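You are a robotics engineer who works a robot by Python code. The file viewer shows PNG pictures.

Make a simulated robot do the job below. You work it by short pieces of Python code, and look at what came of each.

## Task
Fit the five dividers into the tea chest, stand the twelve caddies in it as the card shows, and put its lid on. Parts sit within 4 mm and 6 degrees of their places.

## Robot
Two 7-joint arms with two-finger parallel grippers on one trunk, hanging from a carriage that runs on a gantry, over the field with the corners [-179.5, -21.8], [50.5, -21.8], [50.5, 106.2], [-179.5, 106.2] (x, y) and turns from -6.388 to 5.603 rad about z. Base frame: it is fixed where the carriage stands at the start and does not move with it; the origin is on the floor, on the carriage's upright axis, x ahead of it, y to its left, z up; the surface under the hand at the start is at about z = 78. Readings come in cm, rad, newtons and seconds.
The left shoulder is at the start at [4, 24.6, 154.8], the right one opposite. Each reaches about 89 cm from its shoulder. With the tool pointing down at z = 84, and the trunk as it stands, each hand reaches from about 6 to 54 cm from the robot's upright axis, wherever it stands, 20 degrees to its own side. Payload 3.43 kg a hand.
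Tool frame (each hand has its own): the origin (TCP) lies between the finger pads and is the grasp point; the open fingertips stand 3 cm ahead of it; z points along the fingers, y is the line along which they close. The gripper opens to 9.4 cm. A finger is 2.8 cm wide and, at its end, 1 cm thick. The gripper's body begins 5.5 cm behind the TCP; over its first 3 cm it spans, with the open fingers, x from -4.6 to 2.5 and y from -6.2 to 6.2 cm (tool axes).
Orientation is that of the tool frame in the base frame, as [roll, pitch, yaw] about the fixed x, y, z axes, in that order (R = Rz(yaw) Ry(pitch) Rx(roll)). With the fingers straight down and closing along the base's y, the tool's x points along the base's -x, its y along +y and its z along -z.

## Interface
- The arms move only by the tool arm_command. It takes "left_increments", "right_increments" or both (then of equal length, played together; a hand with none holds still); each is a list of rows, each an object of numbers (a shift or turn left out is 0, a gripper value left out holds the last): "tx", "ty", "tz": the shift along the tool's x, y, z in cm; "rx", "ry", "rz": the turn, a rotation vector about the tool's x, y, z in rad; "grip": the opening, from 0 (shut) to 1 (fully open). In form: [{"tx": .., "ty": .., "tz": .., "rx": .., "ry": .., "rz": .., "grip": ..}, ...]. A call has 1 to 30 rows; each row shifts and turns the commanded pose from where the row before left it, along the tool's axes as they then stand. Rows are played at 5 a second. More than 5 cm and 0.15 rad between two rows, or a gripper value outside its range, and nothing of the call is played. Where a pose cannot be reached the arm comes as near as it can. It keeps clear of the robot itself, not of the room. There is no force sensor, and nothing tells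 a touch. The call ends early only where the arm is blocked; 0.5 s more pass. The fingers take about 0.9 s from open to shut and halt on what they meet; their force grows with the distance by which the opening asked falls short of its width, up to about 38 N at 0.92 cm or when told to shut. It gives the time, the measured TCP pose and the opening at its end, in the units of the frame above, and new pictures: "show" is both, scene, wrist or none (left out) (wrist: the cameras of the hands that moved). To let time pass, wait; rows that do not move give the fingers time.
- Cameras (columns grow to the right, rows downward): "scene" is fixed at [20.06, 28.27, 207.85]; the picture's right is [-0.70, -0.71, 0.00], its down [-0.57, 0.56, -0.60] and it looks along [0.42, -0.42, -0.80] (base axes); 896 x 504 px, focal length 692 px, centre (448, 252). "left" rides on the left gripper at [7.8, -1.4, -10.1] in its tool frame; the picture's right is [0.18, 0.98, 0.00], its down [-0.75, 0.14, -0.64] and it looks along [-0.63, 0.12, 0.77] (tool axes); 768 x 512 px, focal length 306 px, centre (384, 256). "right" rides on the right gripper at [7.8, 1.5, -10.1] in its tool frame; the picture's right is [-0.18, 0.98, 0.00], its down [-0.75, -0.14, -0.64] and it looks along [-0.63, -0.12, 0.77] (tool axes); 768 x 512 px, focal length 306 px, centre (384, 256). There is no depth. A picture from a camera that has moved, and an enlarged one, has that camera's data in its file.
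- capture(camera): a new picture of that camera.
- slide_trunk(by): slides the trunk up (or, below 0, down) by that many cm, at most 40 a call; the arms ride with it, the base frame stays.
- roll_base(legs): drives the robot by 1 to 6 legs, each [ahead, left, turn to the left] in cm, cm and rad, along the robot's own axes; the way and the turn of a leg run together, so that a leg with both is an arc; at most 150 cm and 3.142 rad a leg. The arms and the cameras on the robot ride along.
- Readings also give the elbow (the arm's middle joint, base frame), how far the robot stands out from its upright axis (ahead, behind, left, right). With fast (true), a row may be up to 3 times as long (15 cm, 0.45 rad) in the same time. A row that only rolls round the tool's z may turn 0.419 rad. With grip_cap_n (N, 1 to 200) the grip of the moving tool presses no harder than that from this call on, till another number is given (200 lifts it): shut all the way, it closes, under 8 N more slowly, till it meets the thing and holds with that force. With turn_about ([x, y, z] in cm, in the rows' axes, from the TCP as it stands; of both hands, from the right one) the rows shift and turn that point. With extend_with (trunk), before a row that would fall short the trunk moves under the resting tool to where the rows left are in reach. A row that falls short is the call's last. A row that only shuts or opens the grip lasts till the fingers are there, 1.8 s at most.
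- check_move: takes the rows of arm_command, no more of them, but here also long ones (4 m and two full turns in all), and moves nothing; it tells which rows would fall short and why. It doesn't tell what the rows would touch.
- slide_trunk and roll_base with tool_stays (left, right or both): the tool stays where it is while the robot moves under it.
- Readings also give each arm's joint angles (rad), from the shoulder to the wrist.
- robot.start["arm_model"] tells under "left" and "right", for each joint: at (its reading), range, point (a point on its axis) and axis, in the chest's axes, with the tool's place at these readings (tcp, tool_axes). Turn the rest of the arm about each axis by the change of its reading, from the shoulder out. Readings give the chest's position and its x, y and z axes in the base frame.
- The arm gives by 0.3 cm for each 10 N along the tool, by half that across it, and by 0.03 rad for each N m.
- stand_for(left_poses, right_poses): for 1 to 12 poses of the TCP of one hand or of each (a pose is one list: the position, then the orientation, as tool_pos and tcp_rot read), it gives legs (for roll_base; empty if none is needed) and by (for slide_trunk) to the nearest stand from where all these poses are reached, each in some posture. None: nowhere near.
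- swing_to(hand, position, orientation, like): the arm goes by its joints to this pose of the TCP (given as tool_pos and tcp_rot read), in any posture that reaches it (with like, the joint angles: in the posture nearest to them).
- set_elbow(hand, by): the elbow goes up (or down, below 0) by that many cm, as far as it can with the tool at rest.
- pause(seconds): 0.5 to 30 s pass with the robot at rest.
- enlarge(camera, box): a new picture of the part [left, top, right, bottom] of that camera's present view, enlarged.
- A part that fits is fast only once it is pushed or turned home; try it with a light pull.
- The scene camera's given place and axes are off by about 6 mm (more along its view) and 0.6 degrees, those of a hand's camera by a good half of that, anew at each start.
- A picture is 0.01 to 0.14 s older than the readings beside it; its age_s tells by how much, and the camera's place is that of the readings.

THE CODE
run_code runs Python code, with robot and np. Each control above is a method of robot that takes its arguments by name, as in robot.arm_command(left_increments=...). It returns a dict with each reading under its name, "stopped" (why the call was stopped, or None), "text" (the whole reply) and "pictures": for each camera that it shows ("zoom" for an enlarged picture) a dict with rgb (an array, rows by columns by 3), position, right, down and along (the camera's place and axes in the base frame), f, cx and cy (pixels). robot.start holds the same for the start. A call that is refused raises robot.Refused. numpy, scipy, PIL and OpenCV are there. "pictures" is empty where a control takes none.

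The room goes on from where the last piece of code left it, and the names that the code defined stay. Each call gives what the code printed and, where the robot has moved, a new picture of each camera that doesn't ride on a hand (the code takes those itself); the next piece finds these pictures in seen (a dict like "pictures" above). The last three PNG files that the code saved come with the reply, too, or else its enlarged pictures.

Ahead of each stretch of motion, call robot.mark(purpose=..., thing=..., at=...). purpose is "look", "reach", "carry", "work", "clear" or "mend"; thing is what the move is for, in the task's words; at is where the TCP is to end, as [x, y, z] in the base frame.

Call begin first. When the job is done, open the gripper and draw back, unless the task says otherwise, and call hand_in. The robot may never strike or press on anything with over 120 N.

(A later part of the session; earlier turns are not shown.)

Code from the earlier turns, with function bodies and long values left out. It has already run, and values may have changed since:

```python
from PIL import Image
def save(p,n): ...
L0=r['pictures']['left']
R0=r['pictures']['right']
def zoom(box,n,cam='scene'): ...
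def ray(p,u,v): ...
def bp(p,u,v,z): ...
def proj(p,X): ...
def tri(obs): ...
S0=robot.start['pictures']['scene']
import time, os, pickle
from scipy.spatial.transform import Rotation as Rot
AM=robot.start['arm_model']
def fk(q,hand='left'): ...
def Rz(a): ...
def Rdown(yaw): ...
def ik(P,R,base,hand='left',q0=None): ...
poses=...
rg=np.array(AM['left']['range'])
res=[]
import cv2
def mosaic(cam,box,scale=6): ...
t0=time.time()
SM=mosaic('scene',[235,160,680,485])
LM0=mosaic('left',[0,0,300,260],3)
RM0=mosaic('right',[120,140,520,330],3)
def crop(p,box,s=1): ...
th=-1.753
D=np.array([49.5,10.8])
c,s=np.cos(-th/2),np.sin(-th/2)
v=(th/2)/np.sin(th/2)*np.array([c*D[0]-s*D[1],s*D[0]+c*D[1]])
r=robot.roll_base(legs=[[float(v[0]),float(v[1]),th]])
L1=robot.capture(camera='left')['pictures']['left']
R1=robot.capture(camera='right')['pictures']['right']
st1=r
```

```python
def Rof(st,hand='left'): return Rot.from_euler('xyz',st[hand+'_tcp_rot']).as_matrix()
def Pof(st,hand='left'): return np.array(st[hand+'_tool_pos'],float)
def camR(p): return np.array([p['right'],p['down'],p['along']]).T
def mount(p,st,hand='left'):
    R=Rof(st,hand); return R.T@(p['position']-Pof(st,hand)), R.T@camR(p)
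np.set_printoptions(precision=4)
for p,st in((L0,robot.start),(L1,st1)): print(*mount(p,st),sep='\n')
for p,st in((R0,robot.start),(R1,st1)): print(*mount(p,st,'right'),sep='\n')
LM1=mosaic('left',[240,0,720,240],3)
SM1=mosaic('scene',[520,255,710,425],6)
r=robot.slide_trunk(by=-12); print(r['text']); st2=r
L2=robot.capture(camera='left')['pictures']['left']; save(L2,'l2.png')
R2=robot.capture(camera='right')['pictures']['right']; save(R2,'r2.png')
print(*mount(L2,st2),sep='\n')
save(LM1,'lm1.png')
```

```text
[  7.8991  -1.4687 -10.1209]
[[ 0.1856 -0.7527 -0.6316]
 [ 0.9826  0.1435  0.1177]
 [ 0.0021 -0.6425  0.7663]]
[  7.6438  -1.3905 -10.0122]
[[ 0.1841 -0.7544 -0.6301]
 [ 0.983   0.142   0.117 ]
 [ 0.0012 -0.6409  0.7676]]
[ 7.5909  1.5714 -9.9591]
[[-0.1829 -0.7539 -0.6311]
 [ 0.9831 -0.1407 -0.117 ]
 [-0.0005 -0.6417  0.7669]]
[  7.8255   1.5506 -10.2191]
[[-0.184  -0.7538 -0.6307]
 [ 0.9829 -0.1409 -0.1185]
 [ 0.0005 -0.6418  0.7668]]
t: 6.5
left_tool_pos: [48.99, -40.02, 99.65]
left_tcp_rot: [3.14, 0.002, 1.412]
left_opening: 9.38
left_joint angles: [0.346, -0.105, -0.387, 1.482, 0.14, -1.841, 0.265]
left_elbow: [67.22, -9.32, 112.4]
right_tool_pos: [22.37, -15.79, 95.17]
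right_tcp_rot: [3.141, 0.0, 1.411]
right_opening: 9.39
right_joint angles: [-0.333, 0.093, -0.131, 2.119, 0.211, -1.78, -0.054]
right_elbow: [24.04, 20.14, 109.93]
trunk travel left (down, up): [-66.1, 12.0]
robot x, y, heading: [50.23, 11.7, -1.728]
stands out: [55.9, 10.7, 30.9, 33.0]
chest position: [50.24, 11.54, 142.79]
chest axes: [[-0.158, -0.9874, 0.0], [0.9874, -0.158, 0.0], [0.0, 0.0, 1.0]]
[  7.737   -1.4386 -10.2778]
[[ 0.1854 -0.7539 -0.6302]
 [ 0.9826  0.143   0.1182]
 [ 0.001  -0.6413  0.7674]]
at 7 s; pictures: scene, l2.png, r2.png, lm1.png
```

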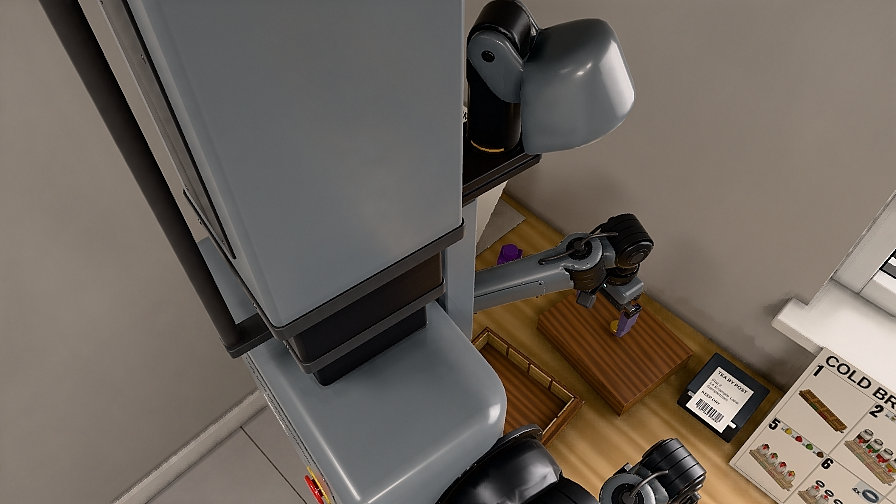

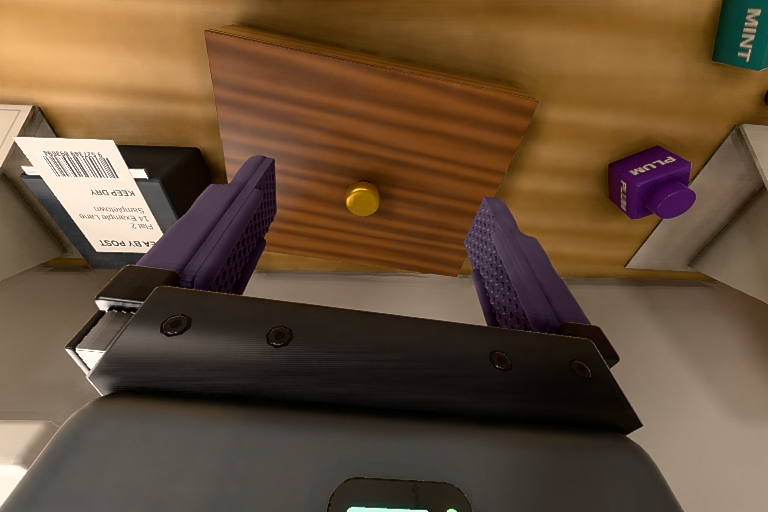

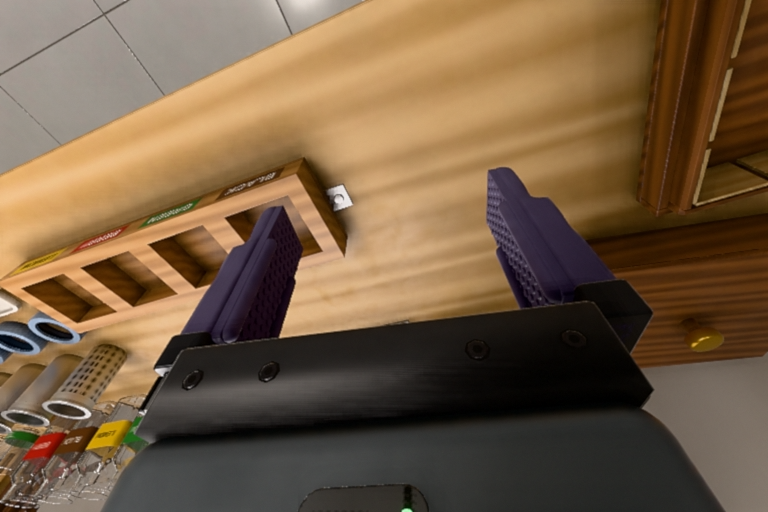

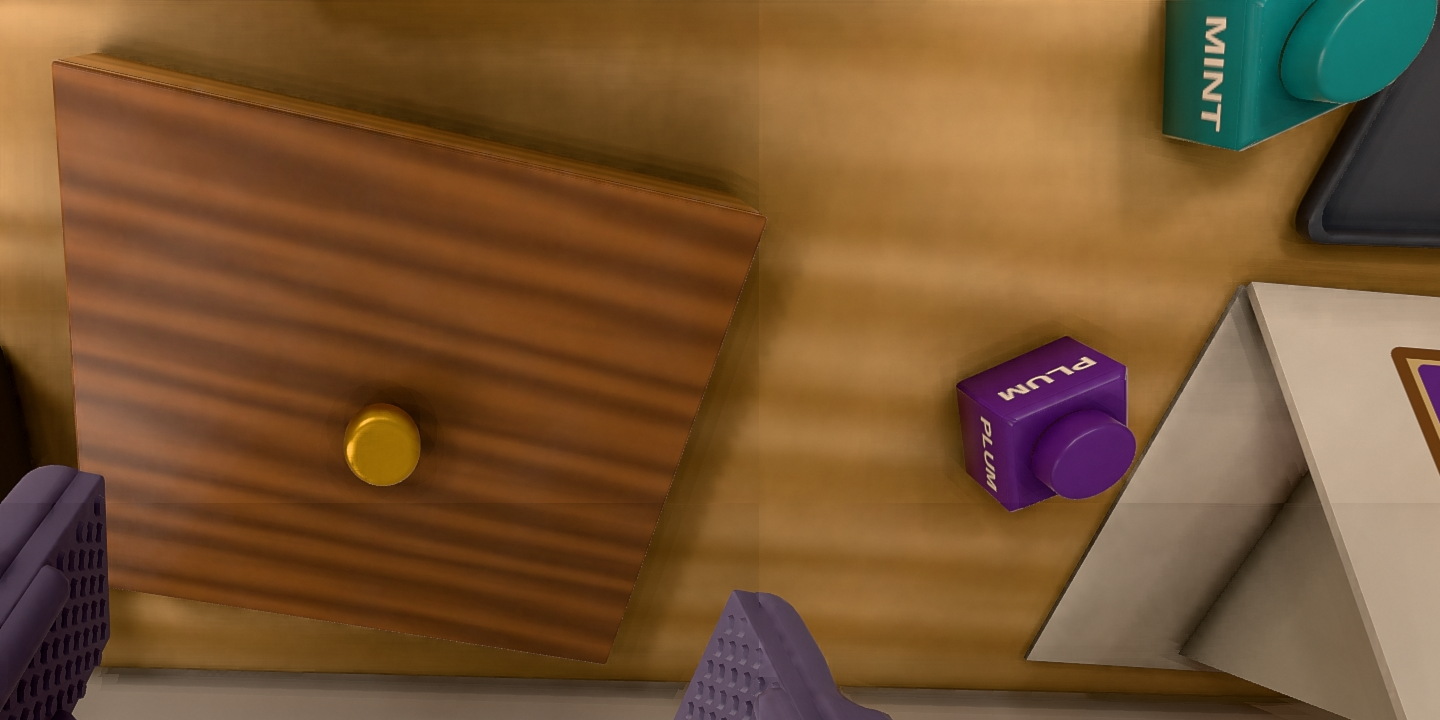

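```python
from scipy.spatial.transform import Slerp
class G: pass
g=G(); g.P=Pof(st2); g.R=Rdown(1.412); g.grip=1.0; g.log=[]; g.st=st2
def asR(x): return Rdown(x) if np.isscalar(x) else np.asarray(x)
def plan(wps,vmax=4.6,wmax=0.14,acc=1.6,P0=None,R0=None,grip0=None):
    """wps: dicts p, r (yaw or matrix), g (grip), b (blend radius at this point), v (speed limit on the way to it)"""
    P=[np.array(g.P if P0 is None else P0,float)]; Rs=[g.R if R0 is None else R0]; Gs=[g.grip if grip0 is None else grip0]; B=[0]; V=[]
    for w in wps:
        P.append(np.array(w.get('p',P[-1]),float)); Rs.append(asR(w['r']) if 'r' in w else Rs[-1]); Gs.append(w.get('g',Gs[-1])); B.append(w.get('b',0)); V.append(w.get('v',vmax))
    n=len(P)-1; sl=Slerp(np.arange(n+1),Rot.from_matrix(np.array(Rs)))
    L=[max(np.linalg.norm(P[i+1]-P[i]),1e-6) for i in range(n)]
    def lin(u):
        i=min(int(u),n-1); return P[i]+(P[i+1]-P[i])*(u-i)
    us=np.linspace(0,n,n*200+1); pts=np.array([lin(u) for u in us])
    for i in range(1,n):
        if B[i]>0:
            a=min(B[i]/L[i-1],0.5 if (i>1 and B[i-1]>0) else 0.9); b=min(B[i]/L[i],0.5 if (i<n-1 and B[i+1]>0) else 0.9)
            A_,C_=lin(i-a),lin(i+b)
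            for k in np.where((us>i-a)&(us<i+b))[0]:
                u=us[k]; t=0.5*(u-(i-a))/a if u<=i else 0.5+0.5*(u-i)/b
                pts[k]=(1-t)**2*A_+2*t*(1-t)*P[i]+t*t*C_
    rots=sl(us); dP=np.linalg.norm(np.diff(pts,axis=0),axis=1); dA=(rots[:-1].inv()*rots[1:]).magnitude()
    ds=np.maximum(np.maximum(dP,dA*vmax/wmax),1e-5)
    vl=np.array([V[min(int(u),n-1)] for u in us]); vl=np.minimum(vl,vmax); v=vl.copy(); v[0]=0; v[-1]=0
    for i in range(1,n):
        if B[i]==0:
            d0=(P[i]-P[i-1])/L[i-1]; d1=(P[i+1]-P[i])/L[i]
            if d0@d1<0.9: v[i*200]=0.5
    for k in range(1,len(v)): v[k]=min(v[k],np.sqrt(v[k-1]**2+2*acc*ds[k-1]))
    for k in range(len(v)-2,-1,-1): v[k]=min(v[k],np.sqrt(v[k+1]**2+2*acc*ds[k]))
    T=np.r_[0,np.cumsum(2*ds/(v[:-1]+v[1:]))]; N=max(1,int(np.ceil(T[-1])))
    uu=np.interp(np.linspace(0,T[-1],N+1),T,us)
    Pn=np.stack([np.interp(uu,us,pts[:,j]) for j in range(3)],1); Rn=sl(np.clip(uu,0,n)).as_matrix(); Gn=np.interp(uu,np.arange(n+1),Gs)
    rows=[]
    for k in range(N):
        t=Rn[k].T@(Pn[k+1]-Pn[k]); rv=Rot.from_matrix(Rn[k].T@Rn[k+1]).as_rotvec()
        row=dict(tx=float(t[0]),ty=float(t[1]),tz=float(t[2]),rx=float(rv[0]),ry=float(rv[1]),rz=float(rv[2]))
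        if abs(Gn[k+1]-Gn[k])>1e-6: row['grip']=float(np.clip(Gn[k+1],0,1))
        rows.append(row)
    return rows,Pn,Rn,Gn
def report(st):
    dP=Pof(st)-g.P; dR=Rot.from_matrix(Rof(st)@g.R.T).as_rotvec()
    print('t',st['t'],'pos',Pof(st),'rot',st['left_tcp_rot'],'open',st['left_opening'],'| meas-cmd',np.round(dP,2),np.round(dR,4),'| q',st['left_joint angles'],'stopped',st['stopped'])
    extra=[l for l in st['text'].split('\n') if not l.startswith(('t:','left_','right_','trunk travel','robot x','stands out','chest '))]
    if extra: print('   !!',extra)
    return extra
def check(wps,**k):
    rows,Pn,Rn,Gn=plan(wps,**k); print(len(rows),'rows'); print(robot.check_move(left_increments=rows[:30])['text'])
def go(wps,cap=None,**k):
    rows,Pn,Rn,Gn=plan(wps,**k)
    for i in range(0,len(rows),30):
        kw={} if cap is None else dict(grip_cap_n=cap)
        st=robot.arm_command(left_increments=rows[i:i+30],**kw); j=min(i+30,len(rows))
        g.P,g.R,g.grip=Pn[j],Rn[j],Gn[j]; g.st=st; g.log.append((g.P.copy(),g.R.copy(),st))
        print(j,'rows',end=' '); ex=report(st)
        if st['stopped']: raise RuntimeError('stopped: '+str(st['stopped']))
    return st
def grip(val,cap=None):
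    kw={} if cap is None else dict(grip_cap_n=cap)
    st=robot.arm_command(left_increments=[{'grip':float(val)}],**kw); g.grip=val; g.st=st; report(st); return st
VIEWS={}
def view(name,box=None,scale=3,show=True):
    p=robot.capture(camera='left')['pictures']['left']
    m=mosaic('left',box,scale) if box is not None else dict(p)
    m['tP']=Pof(g.st); m['tR']=Rof(g.st); m['cP']=g.P.copy(); m['cR']=g.R.copy(); m['full']=p; m['q']=g.st['left_joint angles']
    VIEWS[name]=m
    if show: save(m,name+'.png')
    return m
for nm,m,st in (('L0',LM0,robot.start),('L1',LM1,st1)):
    m['tP']=Pof(st); m['tR']=Rof(st); VIEWS[nm]=m
view('L2',[180,0,720,290],3,show=False)
w=[dict(p=[62,-21.5,100],r=0.0)]
check(w)
```

```text
13 rows
left hand would fall short: row 4, 5, 6, 7, 8, 9, 10, 11, 12, 13 (row 4: the arm would meet the robot's body; short by 2.1 cm and 0.14 rad; another posture of the arm reaches the last pose; with extend_with the robot looks for a place from which the rows are in reach)
at 7 s; pictures: scene, 071_zoom.png, 072_zoom.png, 073_zoom.png
```

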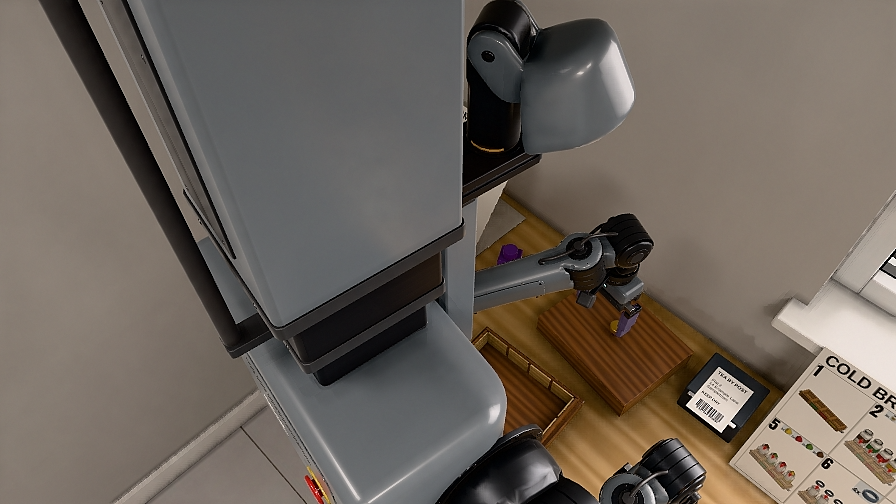

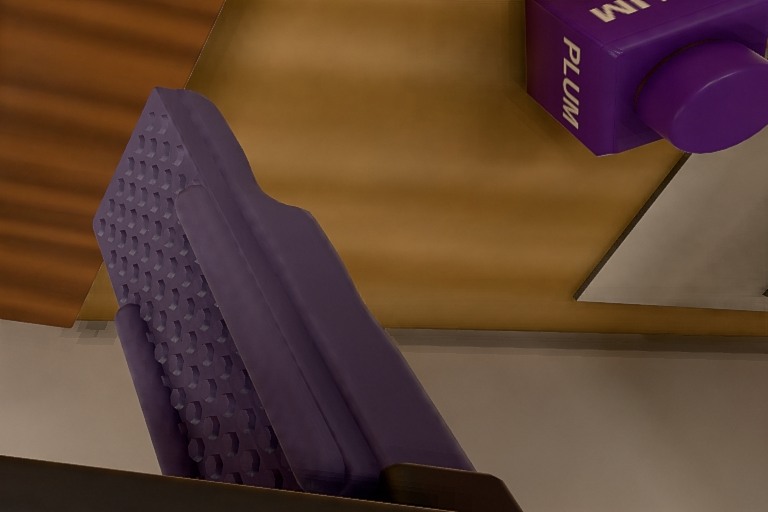

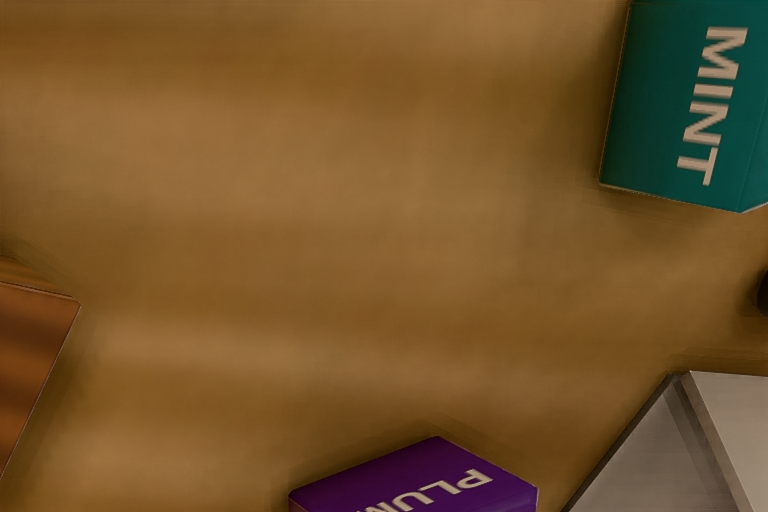

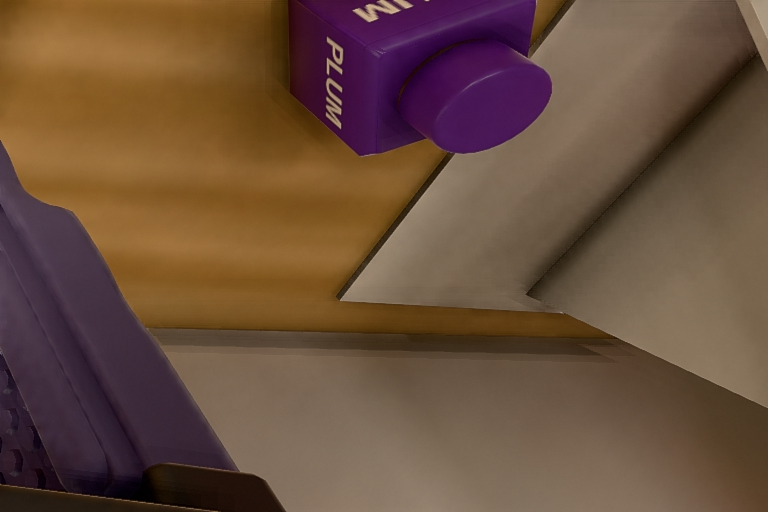

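```python
def chk(wps):
    P=g.P.copy();R=g.R.copy();rows=[]
    for p,y in wps:
        R2=asR(y); t=R.T@(np.array(p)-P); rv=Rot.from_matrix(R.T@R2).as_rotvec()
        rows.append(dict(tx=float(t[0]),ty=float(t[1]),tz=float(t[2]),rx=float(rv[0]),ry=float(rv[1]),rz=float(rv[2]))); P=np.array(p,float);R=R2
    print([(list(np.round(p,1)),round(y,2) if np.isscalar(y) else 'R') for p,y in wps].__repr__().replace('np.float64','').replace('np.int64',''),'->',robot.check_move(left_increments=rows)['text'])
chk([([62,-21.5,100],1.412)])
chk([([62,-21.5,95],0.0)])
chk([([62,-21.5,92],0.0)])
chk([([50,-21.5,100],np.pi)])
chk([([50,-21.5,97],np.pi)])
chk([([50,-21.5,97],np.pi),([90,-30,97],np.pi),([104,-34,84],np.pi),([104,-34,94],np.pi),([54,-23,94],np.pi),([54,-23,84],np.pi)])
chk([([54,-21,95],1.6),([46,-15,95],1.6),([62,-15,95],1.6),([62,-26,95],1.6),([46,-26,95],1.6),([46,-15,85],1.6),([62,-15,85],1.6)])
save(L2,'l2.png')
```

```text
[([(62.0), (-21.5), (100.0)], 1.41)] -> left hand would fall short: row 1 (row 1: the arm would meet the robot's body; short by 3.0 cm and 0.0 rad; another posture of the arm reaches the last pose; with extend_with the robot looks for a place from which the rows are in reach)
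[([(62.0), (-21.5), (95.0)], 0.0)] -> left hand would fall short: row 1 (row 1: the arm would meet the robot's body; short by 19.1 cm and 1.169 rad; another posture of the arm reaches the last pose; with extend_with the robot looks for a place from which the rows are in reach)
[([(62.0), (-21.5), (92.0)], 0.0)] -> left hand would fall short: row 1 (row 1: the arm would meet the robot's body; short by 19.8 cm and 1.169 rad; another posture of the arm reaches the last pose; with extend_with the robot looks for a place from which the rows are in reach)
[([(50.0), (-21.5), (100.0)], 3.14)] -> every row is in reach
[([(50.0), (-21.5), (97.0)], 3.14)] -> every row is in reach
[([(50.0), (-21.5), (97.0)], 3.14), ([(90), (-30), (97)], 3.14), ([(104), (-34), (84)], 3.14), ([(104), (-34), (94)], 3.14), ([(54), (-23), (94)], 3.14), ([(54), (-23), (84)], 3.14)] -> every row is in reach
[([(54), (-21), (95)], 1.6), ([(46), (-15), (95)], 1.6), ([(62), (-15), (95)], 1.6), ([(62), (-26), (95)], 1.6), ([(46), (-26), (95)], 1.6), ([(46), (-15), (85)], 1.6), ([(62), (-15), (85)], 1.6)] -> every row is in reach
at 7 s; pictures: scene, l2.png
```

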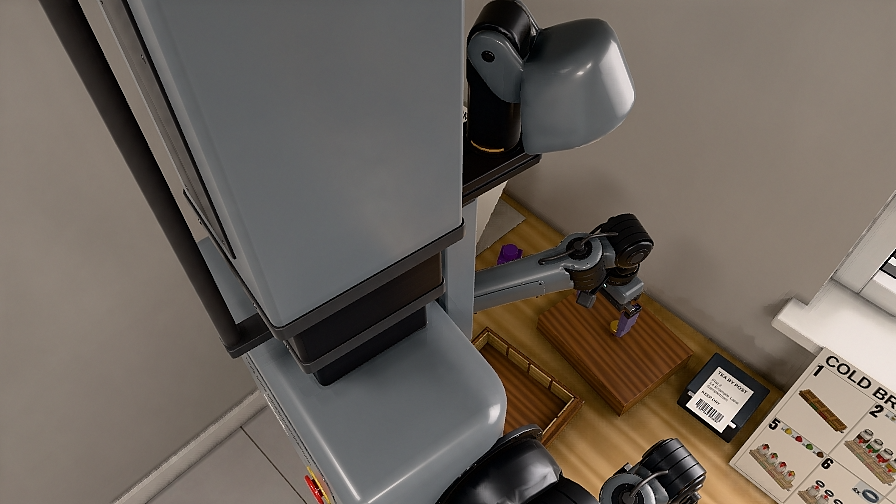

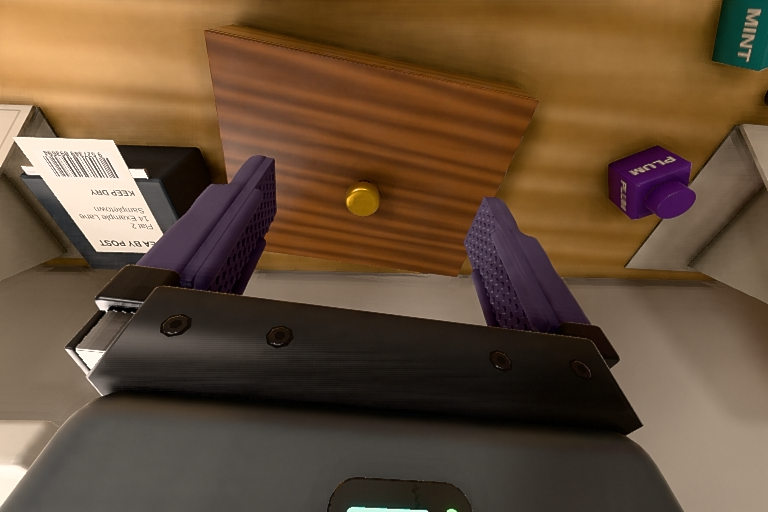

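```python
robot.mark(purpose='look',thing='tea chest slots',at=[48.5,-21.5,97])
go([dict(p=[48.5,-21.5,97],r=np.pi)])
V=view('A',[130,0,640,330],3)
save(V['full'],'Afull.png')
```

```text
16 rows t 10.0 pos [ 48.67 -21.44  97.06] rot [3.142, -0.001, -3.141] open 9.38 | meas-cmd [0.17 0.06 0.06] [-0.0004  0.001   0.0006] | q [0.169, 0.215, -1.007, 1.899, 0.841, -1.918, 1.92] stopped None
   !! ["left joints allow a turn about the tool's z of: [1.92, -1.222]"]
at 10 s; pictures: scene, A.png, Afull.png
```

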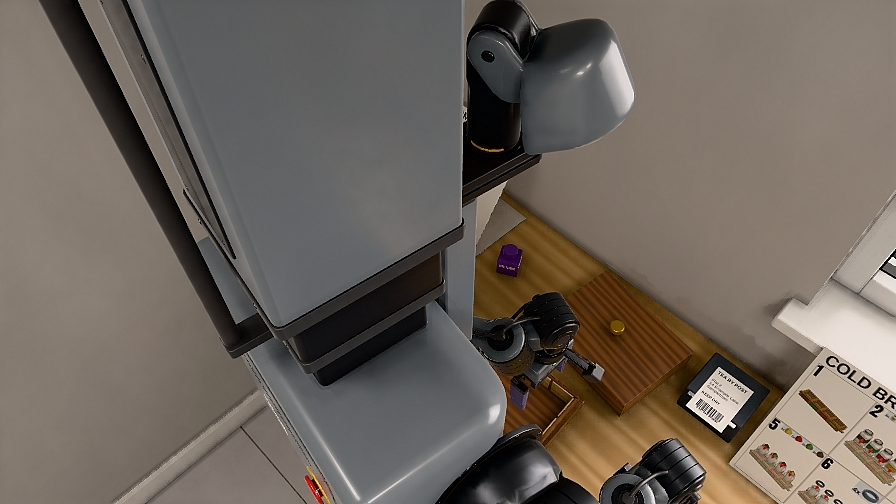

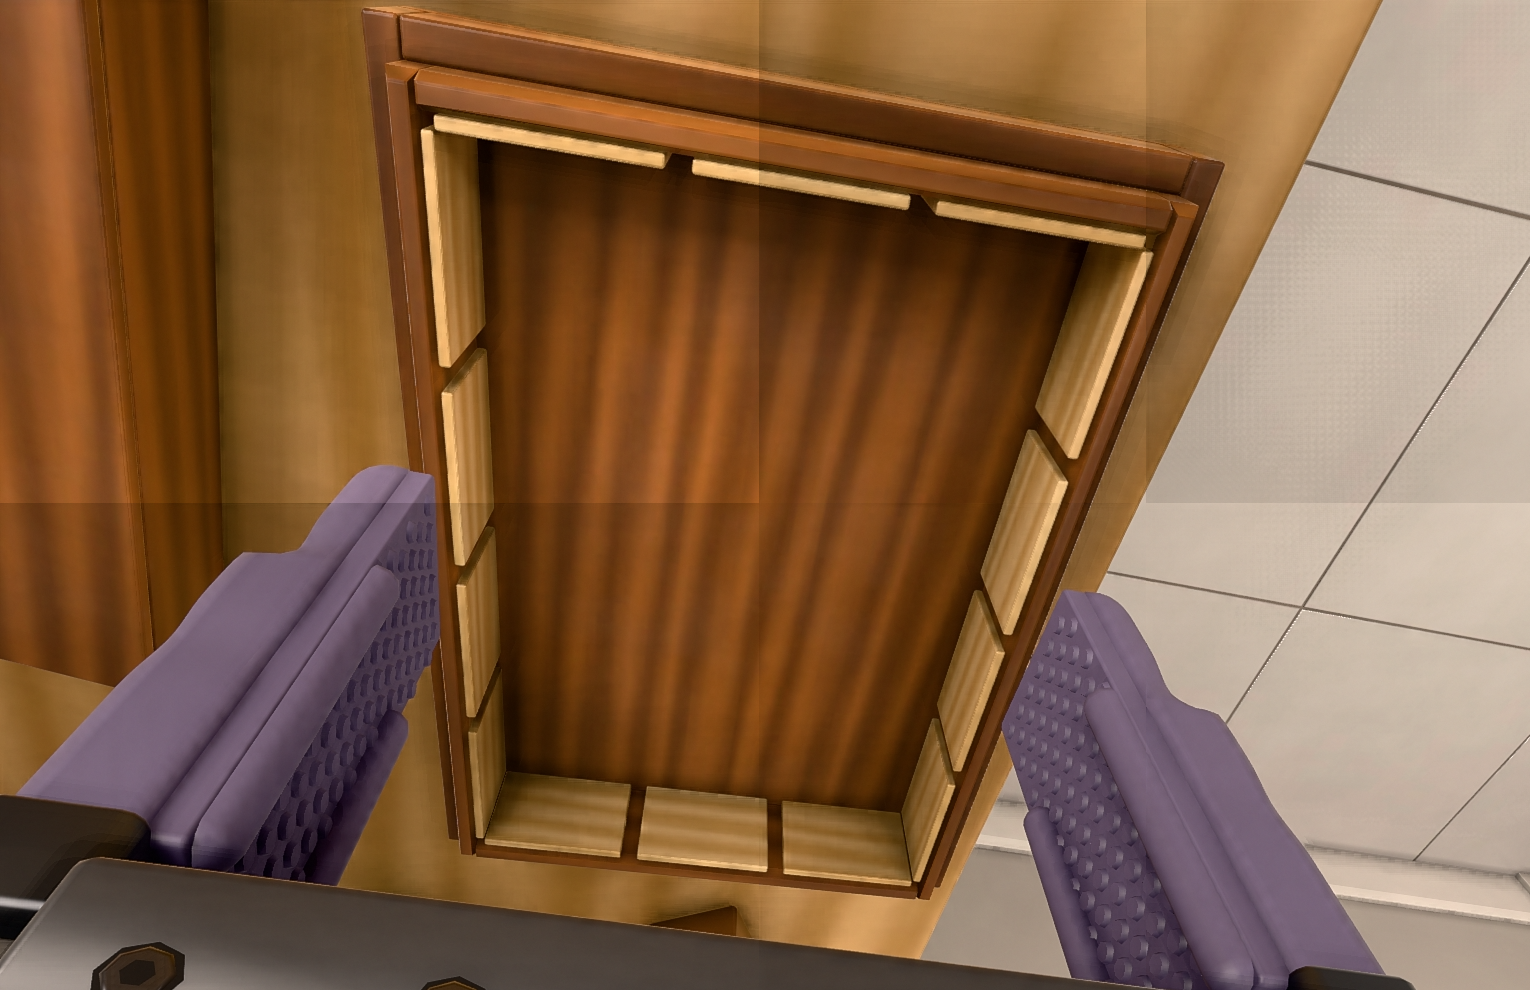

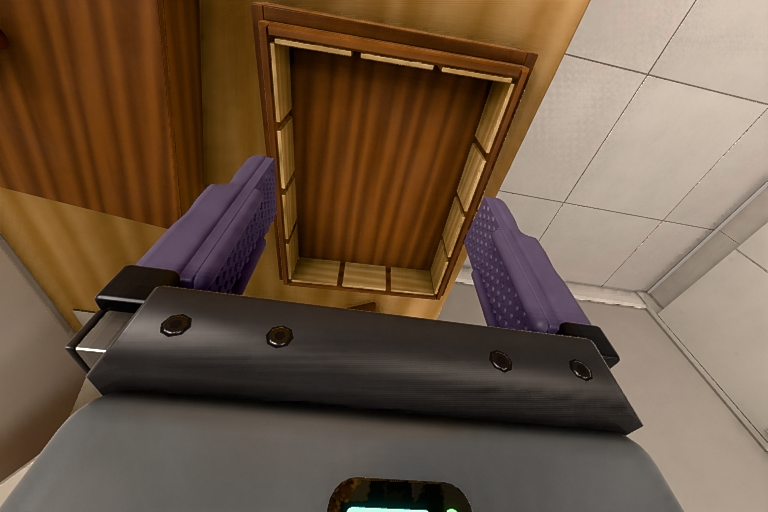

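```python
src=r'''
import numpy as np, cv2
from scipy.spatial.transform import Rotation as Rot
from scipy.optimize import least_squares
from scipy.ndimage import map_coordinates, gaussian_filter
EDG=[]
for ax in range(3):
    a,b=(ax+1)%3,(ax+2)%3
    for sa in(-1,1):
        for sb in(-1,1): EDG.append((ax,a,sa,b,sb))
EDG=np.array(EDG)
def Rz(a):
    c,s=np.cos(a),np.sin(a); return np.array([[c,-s,0],[s,c,0],[0,0,1.]])
def rv(v): return Rot.from_rotvec(v).as_matrix()
def prj(cam,X):
    C,R,f,cx,cy=cam; Y=(X-C)@R
    return np.stack([cx+f*Y[...,0]/Y[...,2],cy+f*Y[...,1]/Y[...,2]],-1)
# prim: dict(k='box'|'cyl', c, R, h(3), r, use(bool), tag)
def pack(prims):
    return (np.array([p['c'] for p in prims],float),np.array([p['R'] for p in prims],float),np.array([p['h'] for p in prims],float),np.array([p.get('r',0.) for p in prims],float))
def sil(pk,S,C):
    """S: dict of arrays: i (prim), u (unit coords in inner prim), d (tangent, local), o (outward, local), side (cylinder side line), crease"""
    c,R,h,r=[a[S['i']] for a in pk]
    u=S['u'].copy(); 
    if S['side'].any():
        k=S['side']!=0; Cl=np.einsum('nji,nj->ni',R[k],C-c[k]); rad=h[k,0]-r[k]
        a=np.arctan2(Cl[:,1],Cl[:,0])+S['side'][k]*np.arccos(np.clip(h[k,0]/np.hypot(Cl[:,0],Cl[:,1]),-1,1))
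        u[k,0]=np.cos(a);u[k,1]=np.sin(a)
    X=c+np.einsum('nij,nj->ni',R,u*(h-r[:,None])); d=np.einsum('nij,nj->ni',R,S['d']); o=np.einsum('nij,nj->ni',R,S['o'])
    m=np.cross(d,X-C); m/=np.linalg.norm(m,axis=1)[:,None]; m*=np.sign((m*o).sum(1))[:,None]
    cr=S['crease']; off=np.where(cr[:,None],o/np.linalg.norm(o,axis=1)[:,None],m)
    return X+off*r[:,None],d,m
def samples(prims,C,step=0.25,end=0.2):
    out=dict(i=[],u=[],d=[],o=[],side=[],crease=[],e=[])
    def add(i,u,d,o,side=0,cr=False,e=0):
        for k,v in zip(('i','u','d','o','side','crease','e'),(i,u,d,o,side,cr,e)): out[k].append(v)
    for i,p in enumerate(prims):
        if not p.get('use',True): continue
        h=np.array(p['h'],float)-p.get('r',0.); Cl=np.array(p['R']).T@(C-p['c']); sk=p.get('skip',None)
        if p.get('k','box')=='box':
            for e,(ax,a,sa,b,sb) in enumerate(EDG):
                f1=sa*Cl[a]>h[a]; f2=sb*Cl[b]>h[b]
                cr=f1 and f2
                if not(f1 or f2) or (cr and not p.get('crease',False)): continue
                Ln=h[ax]-min(end,h[ax]*0.7); n=max(1,int(2*Ln/step))
                for t in (np.arange(n)+.5)/n*2*Ln-Ln:
                    u=np.zeros(3);u[ax]=t/h[ax];u[a]=sa;u[b]=sb; d=np.zeros(3);d[ax]=1;o=np.zeros(3);o[a]=sa;o[b]=sb
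                    if sk is not None and sk(u,ax): continue
                    add(i,u,d,o,0,cr,e)
        else:
            n=int(2*np.pi*h[0]/step*1.5)
            for sz in(1,-1):
                for a in np.arange(n)*2*np.pi/n:
                    nr=np.array([np.cos(a),np.sin(a),0]); f1=nr@Cl>h[0]; f2=sz*Cl[2]>h[2]; cr=f1 and f2
                    if not(f1 or f2) or (cr and not p.get('crease',False)): continue
                    u=nr+[0,0,sz]
                    if sk is not None and sk(u,-1): continue
                    add(i,u,np.array([-nr[1],nr[0],0]),u,0,cr,20+sz)
            if np.hypot(Cl[0],Cl[1])>h[0]*1.3:
              for sd in(1,-1):
                a=np.arctan2(Cl[1],Cl[0])+sd*np.arccos(h[0]/np.hypot(Cl[0],Cl[1])); nr=np.array([np.cos(a),np.sin(a),0])
                n=max(1,int(2*h[2]/step*1.5))
                for t in ((np.arange(n)+.5)/n*2-1)*0.85: add(i,nr+[0,0,t],np.array([0,0,1.]),nr,sd,False,30+sd)
    return {k:np.array(v) for k,v in out.items()}
def sub(S,k): return {a:b[k] for a,b in S.items()}
def hidden(prims,X,C,own=None,grow=0.0):
    hid=np.zeros(len(X),bool)
    for i,p in enumerate(prims):
        R=np.array(p['R']); h=np.array(p['h'],float)+grow+p.get('grow',0); o=(X-p['c'])@R; d=(C-X)@R; d=np.where(np.abs(d)<1e-9,1e-9,d)
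        t1=(-h-o)/d;t2=(h-o)/d; lo=np.minimum(t1,t2);hi=np.maximum(t1,t2)
        if p.get('k','box')=='cyl':
            A=d[:,0]**2+d[:,1]**2;B=o[:,0]*d[:,0]+o[:,1]*d[:,1];Cc=o[:,0]**2+o[:,1]**2-h[0]**2;D=B*B-A*Cc;s=np.sqrt(np.maximum(D,0))
            lo[:,0]=lo[:,1]=np.where(D>0,(-B-s)/A,9);hi[:,0]=hi[:,1]=np.where(D>0,(-B+s)/A,-9)
        L=np.linalg.norm(d,axis=1); tn=np.maximum(lo.max(1),0.06/L);tf=np.minimum(hi.min(1),1)
        k=tf>tn
        if own is not None: k&=own!=i
        hid|=k
    return hid
def feat(V,kind):
    key='_f'+kind
    if key not in V:
        im=np.asarray(V['rgb']).astype(np.float32)
        if kind=='light': a=np.log(im[...,1]+12)[...,None]
        elif kind=='lin': a=(im[...,1]/60)[...,None]
        else: a=cv2.cvtColor(np.asarray(V['rgb']).astype(np.uint8),cv2.COLOR_RGB2Lab).astype(np.float32)/np.array([60,30,30],np.float32)
        V[key]=np.stack([gaussian_filter(a[...,j],1.0) for j in range(a.shape[2])],-1)
    return V[key]
def match(V,cam,prims,rng,kind='lin',thr=0.03,step=0.25,occ=(),mask=None):
    C=cam[0]; S=samples(prims,C,step)
    if len(S['i'])==0: return None
    X,d,m=sil(pack(prims),S,C); uv=prj(cam,X); H,W=V['rgb'].shape[:2]; dep=(X-C)@cam[1][:,2]
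    ok=(uv[:,0]>4)&(uv[:,0]<W-4)&(uv[:,1]>4)&(uv[:,1]<H-4)&(dep>1)&~hidden(list(prims)+list(occ),X+m*0.02,C,S['i'])
    if mask is not None:
        ii=np.clip(uv.astype(int),0,[W-1,H-1]); ok&=~mask[ii[:,1],ii[:,0]]
    if not ok.any(): return None
    S=sub(S,ok);X,d,m,uv,dep=X[ok],d[ok],m[ok],uv[ok],dep[ok]
    t=prj(cam,X+d*1e-3)-uv; t/=np.linalg.norm(t,axis=1)[:,None]; n=np.stack([-t[:,1],t[:,0]],1); n*=np.sign(((prj(cam,X+m*1e-3)-uv)*n).sum(1))[:,None]
    pxcm=cam[2]/np.linalg.norm(X-C,axis=1); Rp=np.maximum(rng*pxcm,2.5); K=int(np.ceil(Rp.max()))+2
    ss=np.arange(-K,K+.01,0.5); F=feat(V,kind); pr=0
    for tt in(-2,0,2):
        q=uv[:,None,:]+ss[None,:,None]*n[:,None,:]+tt*t[:,None,:]-0.5
        pr=pr+np.stack([map_coordinates(F[...,j],[q[...,1],q[...,0]],order=1,mode='nearest') for j in range(F.shape[2])],-1)/3
    gd=np.gradient(pr,0.5,axis=1)
    gr=-gd[...,0] if kind in('light','lin') else np.linalg.norm(gd,axis=2)
    w=np.where(np.abs(ss)[None]<=Rp[:,None],1-0.3*(ss[None]/Rp[:,None])**2,0); j=np.clip((gr*w).argmax(1),1,len(ss)-2); ar=np.arange(len(j))
    a,b,c=gr[ar,j-1],gr[ar,j],gr[ar,j+1]; den=a-2*b+c; dl=np.clip(np.where(den<-1e-9,0.5*(a-c)/np.minimum(den,-1e-9),0),-1,1)
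    s=ss[j]+0.5*dl; ok=(b>thr)&(np.abs(s)<Rp-0.4)
    return dict(S=sub(S,ok),q=(uv+s[:,None]*n)[ok],n=n[ok],pxcm=pxcm[ok],alluv=uv,st=b[ok])
def resid(M,cam,pk):
    X,_,_=sil(pk,M['S'],cam[0]); return ((prj(cam,X)-M['q'])*M['n']).sum(1)
def draw(V,cam,prims,M=None,occ=(),col=(0,255,255),im=None):
    im=np.asarray(V['rgb']).copy() if im is None else im; C=cam[0]; S=samples(prims,C,0.12,0.0)
    X,d,m=sil(pack(prims),S,C); ok=~hidden(list(prims)+list(occ),X+m*0.02,C,S['i'])&((X-C)@cam[1][:,2]>1)
    for u,v in prj(cam,X[ok]):
        if 0<=u<im.shape[1] and 0<=v<im.shape[0]: cv2.circle(im,(int((u-.5)*16),int((v-.5)*16)),10,col,-1,cv2.LINE_AA,4)
    if M is not None:
        for u,v in M['q']: cv2.circle(im,(int((u-.5)*16),int((v-.5)*16)),12,(255,0,0),-1,cv2.LINE_AA,4)
    return im
'''
open('ef.py','w').write(src)
import importlib,sys; sys.path.insert(0,'.'); import ef; importlib.reload(ef)
A=VIEWS['A']
print(*mount(A['full'],g.st),sep='\n')
# manual points: inner top corners of panels in scene mosaic (x2) and view A
for nm,s,a in [('bl',(759*2,519*2),(486,842)),('br',(1014*2,715*2),(436,130)),('fr',(861*2,893*2),(1144,249)),('fl',(603*2,680*2),(910,880))]:
    print(nm,tri([(SM,*s),(A,*a)]))
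for u,v in [(665,168),(693,172),(909,209),(937,214),(621,851),(639,853),(767,866),(783,868),(452,366),(450,392),(465,565),(465,586),(476,716),(476,733),(1068,457),(1060,482),(1004,633),(997,651)]: print(bp(A,u,v,83.3))
print('floor',[bp(A,u,v,79) for u,v in [(477,140),(508,771),(902,811),(1089,243)]])
save(A,'A.png')
```

```text
[ 7.8108 -1.5194 -9.9416]
[[ 0.1833 -0.7524 -0.6325]
 [ 0.983   0.139   0.1195]
 [-0.002  -0.6437  0.7653]]
bl (array([ 65.2776, -28.1975,  83.5515]), [[1.8, -4.4], [4.4, -2.0]])
br (array([ 44.1528, -29.6111,  82.4593]), [[-6.9, -3.9], [-2.9, -13.8]])
fr (array([ 43.2739, -13.505 ,  83.1294]), [[-9.0, -7.6], [4.6, -17.4]])
fl (array([ 64.6236, -12.5096,  83.0312]), [[-0.8, -12.5], [7.6, -7.7]])
[ 44.0609 -24.4658  83.3   ]
[ 44.022  -23.8571  83.3   ]
[ 43.8292 -19.0278  83.3   ]
[ 43.8073 -18.3845  83.3   ]
[ 65.2388 -23.5812  83.3   ]
[ 65.2224 -22.9266  83.3   ]
[ 65.04   -18.2061  83.3   ]
[ 65.0365 -17.6031  83.3   ]
[ 49.1161 -29.1372  83.3   ]
[ 49.7614 -29.2046  83.3   ]
[ 54.5659 -28.9317  83.3   ]
[ 55.2472 -28.9452  83.3   ]
[ 59.9554 -28.6923  83.3   ]
[ 60.6597 -28.701   83.3   ]
[ 48.4856 -13.3223  83.3   ]
[ 49.1657 -13.2647  83.3   ]
[ 53.9029 -13.0935  83.3   ]
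[ 54.548  -13.0799  83.3   ]
floor [array([ 44.9182, -29.4781,  79.    ]), array([ 65.9696, -28.5131,  79.    ]), array([ 65.1968, -12.4575,  79.    ]), array([ 44.2386, -13.3277,  79.    ])]
at 10 s; pictures: A.png
```

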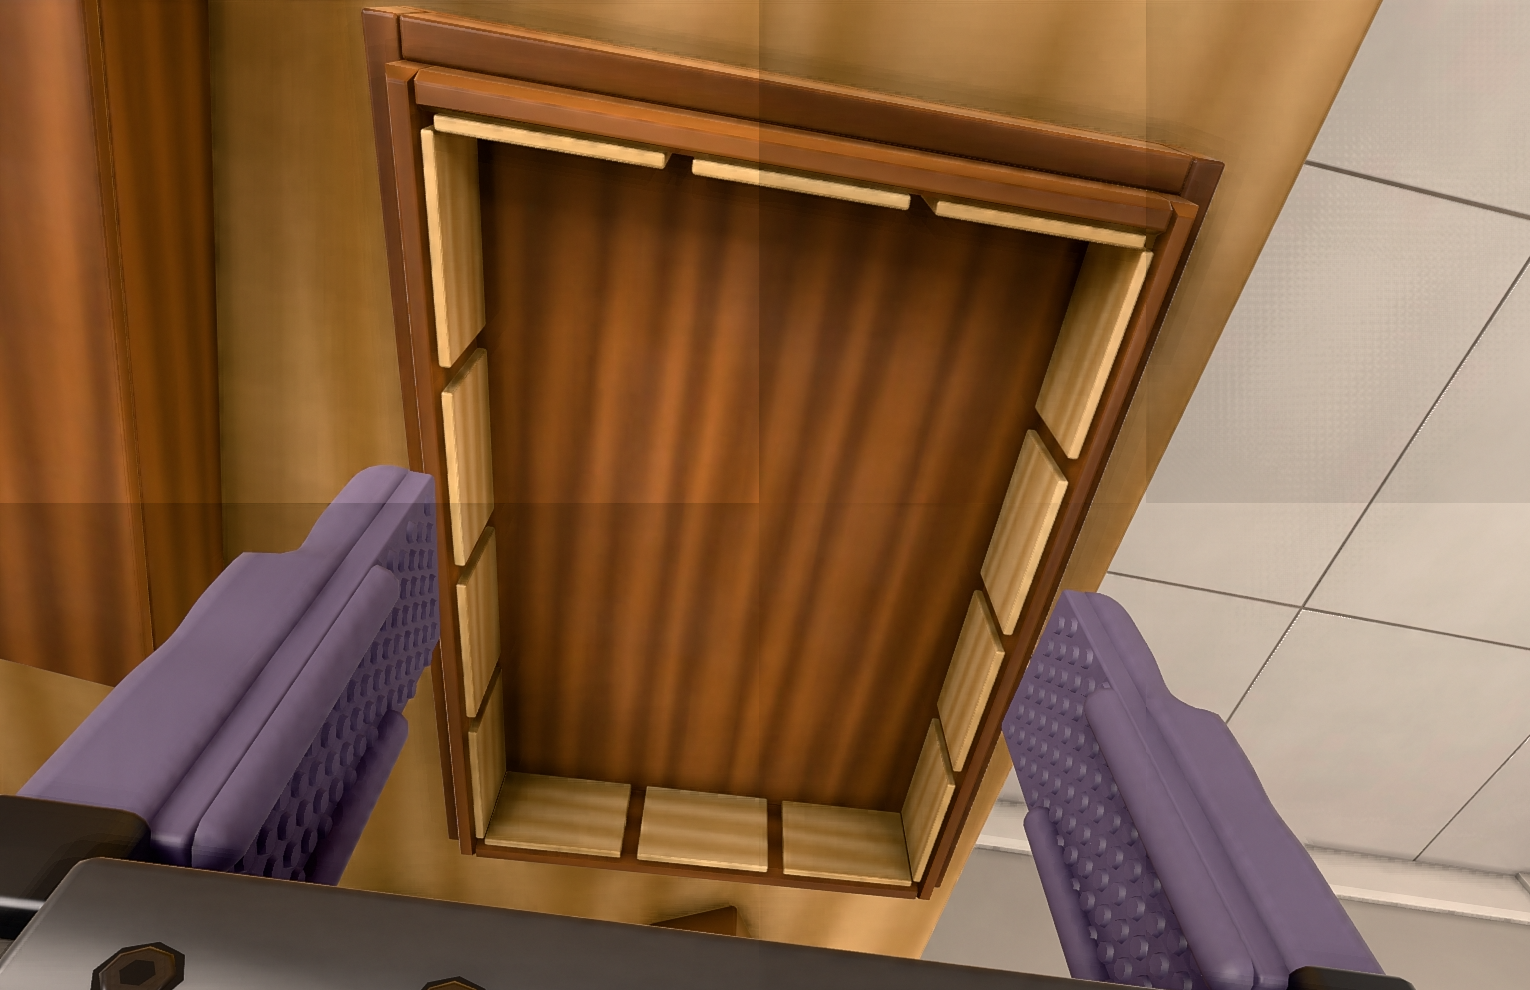

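```python
mts=[mount(L0,robot.start),mount(L1,st1),mount(L2,st2),mount(A['full'],g.st)]
MT0=np.mean([m[0] for m in mts],0); MR0=Rot.from_matrix([m[1] for m in mts]).mean().as_matrix(); print(MT0,MR0)
PR={}; PRI={}
def par(n,v,s): PR[n]=float(v); PRI[n]=(float(v),float(s))
def par6(n,st,sr):
    for k in 'xyz': par(n+'.t'+k,0,st); par(n+'.r'+k,0,sr)
def six(n): return [n+'.'+a+k for a in 'tr' for k in 'xyz']
def get6(P,n): v=np.array([P[k] for k in six(n)]); return v[:3],ef.rv(v[3:])
par6('mount',0.35,0.006); par6('scene',0.7,0.011)
VIEWS['S']=SM; VIEWS['R0']=RM0; par6('R0',0.4,0.007)
def toolpose(P,n):
    V=VIEWS[n]
    if n+'.tx' not in PR: par6(n,0.045,0.0008); P.update({k:0. for k in six(n)})
    t,R=get6(P,n); return V['tP']+t,R@V['tR']
def cam(P,n):
    V=VIEWS[n]
    if 'tP' in V:
        p,R=toolpose(P,n); t,dR=get6(P,'mount'); return (p+R@(MT0+t),R@dR@MR0,V['f'],V['cx'],V['cy'])
    t,dR=get6(P,'scene' if n[0]=='S' else n)
    u,_,w=np.linalg.svd(camR(V)); return (V['position']+t,dR@u@w,V['f'],V['cx'],V['cy'])
def vp(n,P=None):
    C,R,f,cx,cy=cam(PR if P is None else P,n); return dict(position=C,right=R[:,0],down=R[:,1],along=R[:,2],f=f,cx=cx,cy=cy,rgb=VIEWS[n]['rgb'])
for n in VIEWS: cam(PR,n)
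for n,v,s in [('c.x',54.5,1),('c.y',-21.0,1),('c.yaw',0.048,.05),('c.zt',83.3,1),('c.hl',4.0,1),('pitch',5.4,.1),('slot',0.64,.2),('c.tl',0.3,.1),('c.a',10.55,.3),('c.b',7.85,.3),('c.r',0.05,.02),('c.ea',0,.1),('c.rim',0.3,.5),('c.wt',0.6,.2)]: par(n,v,s)
def cw(P,x,y,z): return np.array([P['c.x'],P['c.y'],0])+ef.Rz(P['c.yaw'])@np.array([x,y,z])
def chest(P):
    R=ef.Rz(P['c.yaw']); a,b,tl,p,s,zt,hl=[P[k] for k in('c.a','c.b','c.tl','pitch','slot','c.zt','c.hl')]; out=[]; O=np.array([P['c.x'],P['c.y'],0])
    xs=[-a-P['c.ea'],-p-s/2,-p+s/2,-s/2,s/2,p-s/2,p+s/2,a+P['c.ea']]; ys=[-b-P['c.ea'],-p/2-s/2,-p/2+s/2,p/2-s/2,p/2+s/2,b+P['c.ea']]
    for sg in(-1,1):
        for i in range(4):
            sk=(lambda u,ax,i=i:(i==0 and u[0]==-1) or (i==3 and u[0]==1))
            out.append(dict(c=O+R@[(xs[2*i]+xs[2*i+1])/2,sg*(b+tl/2),zt-hl/2],R=R,h=[(xs[2*i+1]-xs[2*i])/2,tl/2,hl/2],r=P['c.r'],skip=sk))
        for i in range(3):
            sk=(lambda u,ax,i=i:(i==0 and u[1]==-1) or (i==2 and u[1]==1))
            out.append(dict(c=O+R@[sg*(a+tl/2),(ys[2*i]+ys[2*i+1])/2,zt-hl/2],R=R,h=[tl/2,(ys[2*i+1]-ys[2*i])/2,hl/2],r=P['c.r'],skip=sk))
    wt=P['c.wt']; H=hl+P['c.rim']
    for sg in(-1,1):
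        out.append(dict(c=O+R@[0,sg*(b+tl+wt/2+.01),zt-hl+H/2],R=R,h=[a+tl+wt,wt/2,H/2],use=False))
        out.append(dict(c=O+R@[sg*(a+tl+wt/2+.01),0,zt-hl+H/2],R=R,h=[wt/2,b+tl+wt,H/2],use=False))
    return out
def gripmask(n):
    V=VIEWS[n]
    if '_m' not in V:
        im=np.asarray(V['rgb']).astype(int); H,W=im.shape[:2]
        m=np.zeros((H,W),np.uint8)
        if 'tP' in V or n=='R0':
            hsv=cv2.cvtColor(np.asarray(V['rgb']).astype(np.uint8),cv2.COLOR_RGB2HSV)
            m=((hsv[...,0]>122)&(hsv[...,0]<165)&(hsv[...,1]>45)&(hsv[...,1]<150)&(hsv[...,2]>25)).astype(np.uint8); m=cv2.morphologyEx(m,cv2.MORPH_OPEN,np.ones((7,7),np.uint8))
        if 'tP' in V:
            s=V['f']/306.4; poly=(np.array([[0,512],[0,470],[85,375],[155,284],[592,337],[645,428],[700,512]])-[384,256])*s+[V['cx'],V['cy']]
            cv2.fillPoly(m,[poly.astype(np.int32)],1)
        V['_m']=cv2.dilate(m,np.ones((13,13),np.uint8))>0
    return V['_m']
def solve(free,terms,pts=(),verbose=True,sig=1.0):
    """terms: (view, model, match, weight)"""
    free=list(dict.fromkeys(free)); x0=np.array([PR[k] for k in free]); mu=np.array([PRI[k][0] for k in free]); sd=np.array([PRI[k][1] for k in free]); P=dict(PR)
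    def parts(x):
        P.update(zip(free,x)); pk={}; cm={}; out=[]
        for n,mod,M,w in terms:
            key=(mod,n) if getattr(mod,'perview',False) else mod
            if key not in pk: pk[key]=ef.pack(mod(P,n) if getattr(mod,'perview',False) else mod(P))
            if n not in cm: cm[n]=cam(P,n)
            out.append(ef.resid(M,cm[n],pk[key]))
        po=[ef.prj(cam(P,n),fn(P))-uv for n,fn,uv in pts]
        return out,po
    x=x0.copy()
    for it in range(6):
        out,po=parts(x)
        ws=[w/np.sqrt(1+(r/sig)**2) for r,(_,_,_,w) in zip(out,terms)]
        def F(x):
            o,po=parts(x); return np.concatenate([r*w for r,w in zip(o,ws)]+[q/2. for q in po]+[(x-mu)/sd])
        f0=F(x); J=np.stack([(F(x+np.eye(len(x))[i]*1e-5)-f0)/1e-5 for i in range(len(x))],1)
        dx=np.linalg.lstsq(J*sd,-f0,rcond=None)[0]*sd; x=x+dx
        if np.abs(dx/sd).max()<2e-3: break
    PR.update(zip(free,map(float,x))); out,po=parts(x); cov=np.linalg.inv(J.T@J); g.sd=dict(zip(free,np.sqrt(np.diag(cov))))
    if verbose:
        print('  ',[(n,len(r),round(float(np.median(np.abs(r))),2)) for r,(n,_,_,_) in zip(out,terms)], [np.round(q,1).tolist() for q in po])
def show(keys): print(', '.join('%s=%.4f(%.3f)'%(k,PR[k],g.sd.get(k,0)) for k in keys))
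def prims_of(mod,n): return mod(PR,n) if getattr(mod,'perview',False) else mod(PR)
def term(n,mod,rng,kind='lin',w=0.35,**k):
    M=ef.match(VIEWS[n],cam(PR,n),prims_of(mod,n),rng,kind,mask=gripmask(n) if k.pop('usemask',True) else None,**k)
    return [] if M is None or len(M['q'])==0 else [(n,mod,M,w)]
def overlay(n,mods,fn,terms=(),box=None,s=1):
    im=None
    for mod in mods: im=ef.draw(VIEWS[n],cam(PR,n),prims_of(mod,n),im=im)
    for t in terms:
        if t[0]==n:
            for u,v in t[2]['q']: cv2.circle(im,(int((u-.5)*16),int((v-.5)*16)),14,(255,0,0),-1,cv2.LINE_AA,4)
    if box is not None: im=im[max(0,box[1]):box[3],max(0,box[0]):box[2]]
    if s!=1: im=cv2.resize(im,None,fx=s,fy=s,interpolation=cv2.INTER_CUBIC if s>1 else cv2.INTER_AREA)
    Image.fromarray(im).save(fn)
cor=lambda sx,sy,dz=0:(lambda P:cw(P,sx*P['c.a'],sy*P['c.b'],P['c.zt']-dz*P['c.hl']))
pts=[('S',cor(1,-1),(1518,1040)),('S',cor(-1,-1),(2022,1430)),('S',cor(-1,1),(1722,1784)),('S',cor(1,1),(1208,1360)),('S',cor(1,-1,1),(1516,1094)),
     ('A',cor(1,-1),(486,838)),('A',cor(-1,-1),(436,130)),('A',cor(-1,1),(1144,249)),('A',cor(1,1),(911,877)),('A',cor(1,-1,1),(508,771)),('A',cor(1,1,1),(902,811)),('A',cor(-1,1,1),(1089,243)),
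     ('L0',cor(1,-1),(283,469)),('L0',cor(1,1),(667,519)),('L0',cor(1,-1,1),(340,436)),
     ('R0',cor(-1,-1),(722,234)),('R0',cor(-1,1),(1093,158)),('R0',cor(1,-1),(825,536)),('R0',cor(1,1),(1107,495)),('R0',cor(1,1,1),(1087,445))]
CH=['c.x','c.y','c.yaw','c.zt','c.hl','c.a','c.b']
camp=six('mount')+six('scene')+six('R0')+six('A')+six('L0')
solve(CH+camp,[],pts); show(CH)
CH2=CH+['pitch','slot','c.tl','c.r']
for rng in(0.25,0.15,0.08):
    T=sum([term(n,chest,rng) for n in('A','L0','S','R0')],[]); solve(CH2+camp,T)
show(CH2); show(six('mount')); show(six('scene'))
overlay('A',[chest],'oA.png',T,box=[330,0,1250,920],s=1.3); overlay('S',[chest],'oS.png',T,box=[1150,980,2120,1920]); overlay('L0',[chest],'oL0.png',T)
```

```text
[  7.7727  -1.4543 -10.0881] [[ 0.1846 -0.7534 -0.6311]
 [ 0.9828  0.1419  0.1181]
 [ 0.0006 -0.6421  0.7666]]
   [] [[2.3, 2.5], [2.7, -4.0], [-3.5, 1.0], [-0.9, -0.8], [-0.4, 1.3], [-1.8, -2.0], [4.3, 5.1], [-5.7, 6.7], [0.5, 3.2], [-2.0, -0.2], [-1.8, 3.3], [5.2, -16.6], [-1.1, -0.8], [0.1, -0.3], [0.3, 1.1], [-0.5, 0.0], [0.6, -0.3], [-0.5, 0.3], [-1.9, -1.1], [1.7, 0.9]]
c.x=54.6964(0.286), c.y=-20.7467(0.272), c.yaw=0.0471(0.003), c.zt=83.0124(0.303), c.hl=3.7029(0.071), c.a=10.6563(0.049), c.b=7.9779(0.036)
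   [('A', 624, 0.13), ('L0', 321, 0.14), ('S', 491, 0.11), ('R0', 526, 0.13)] []
   [('A', 637, 0.13), ('L0', 343, 0.12), ('S', 489, 0.08), ('R0', 534, 0.13)] []
   [('A', 639, 0.13), ('L0', 341, 0.12), ('S', 480, 0.08), ('R0', 534, 0.13)] []
c.x=54.9898(0.252), c.y=-20.6873(0.252), c.yaw=0.0475(0.003), c.zt=83.2003(0.259), c.hl=3.8723(0.027), c.a=10.7462(0.026), c.b=8.0041(0.019), pitch=5.5018(0.015), slot=0.6250(0.016), c.tl=0.2855(0.013), c.r=0.0506(0.018)
mount.tx=-0.2039(0.245), mount.ty=0.1895(0.247), mount.tz=0.0088(0.245), mount.rx=-0.0009(0.001), mount.ry=-0.0026(0.002), mount.rz=-0.0047(0.002)
scene.tx=0.2518(0.362), scene.ty=-0.0803(0.338), scene.tz=-0.2682(0.361), scene.rx=0.0022(0.002), scene.ry=-0.0062(0.002), scene.rz=-0.0037(0.003)
at 10 s; pictures: oA.png, oS.png, oL0.png
```

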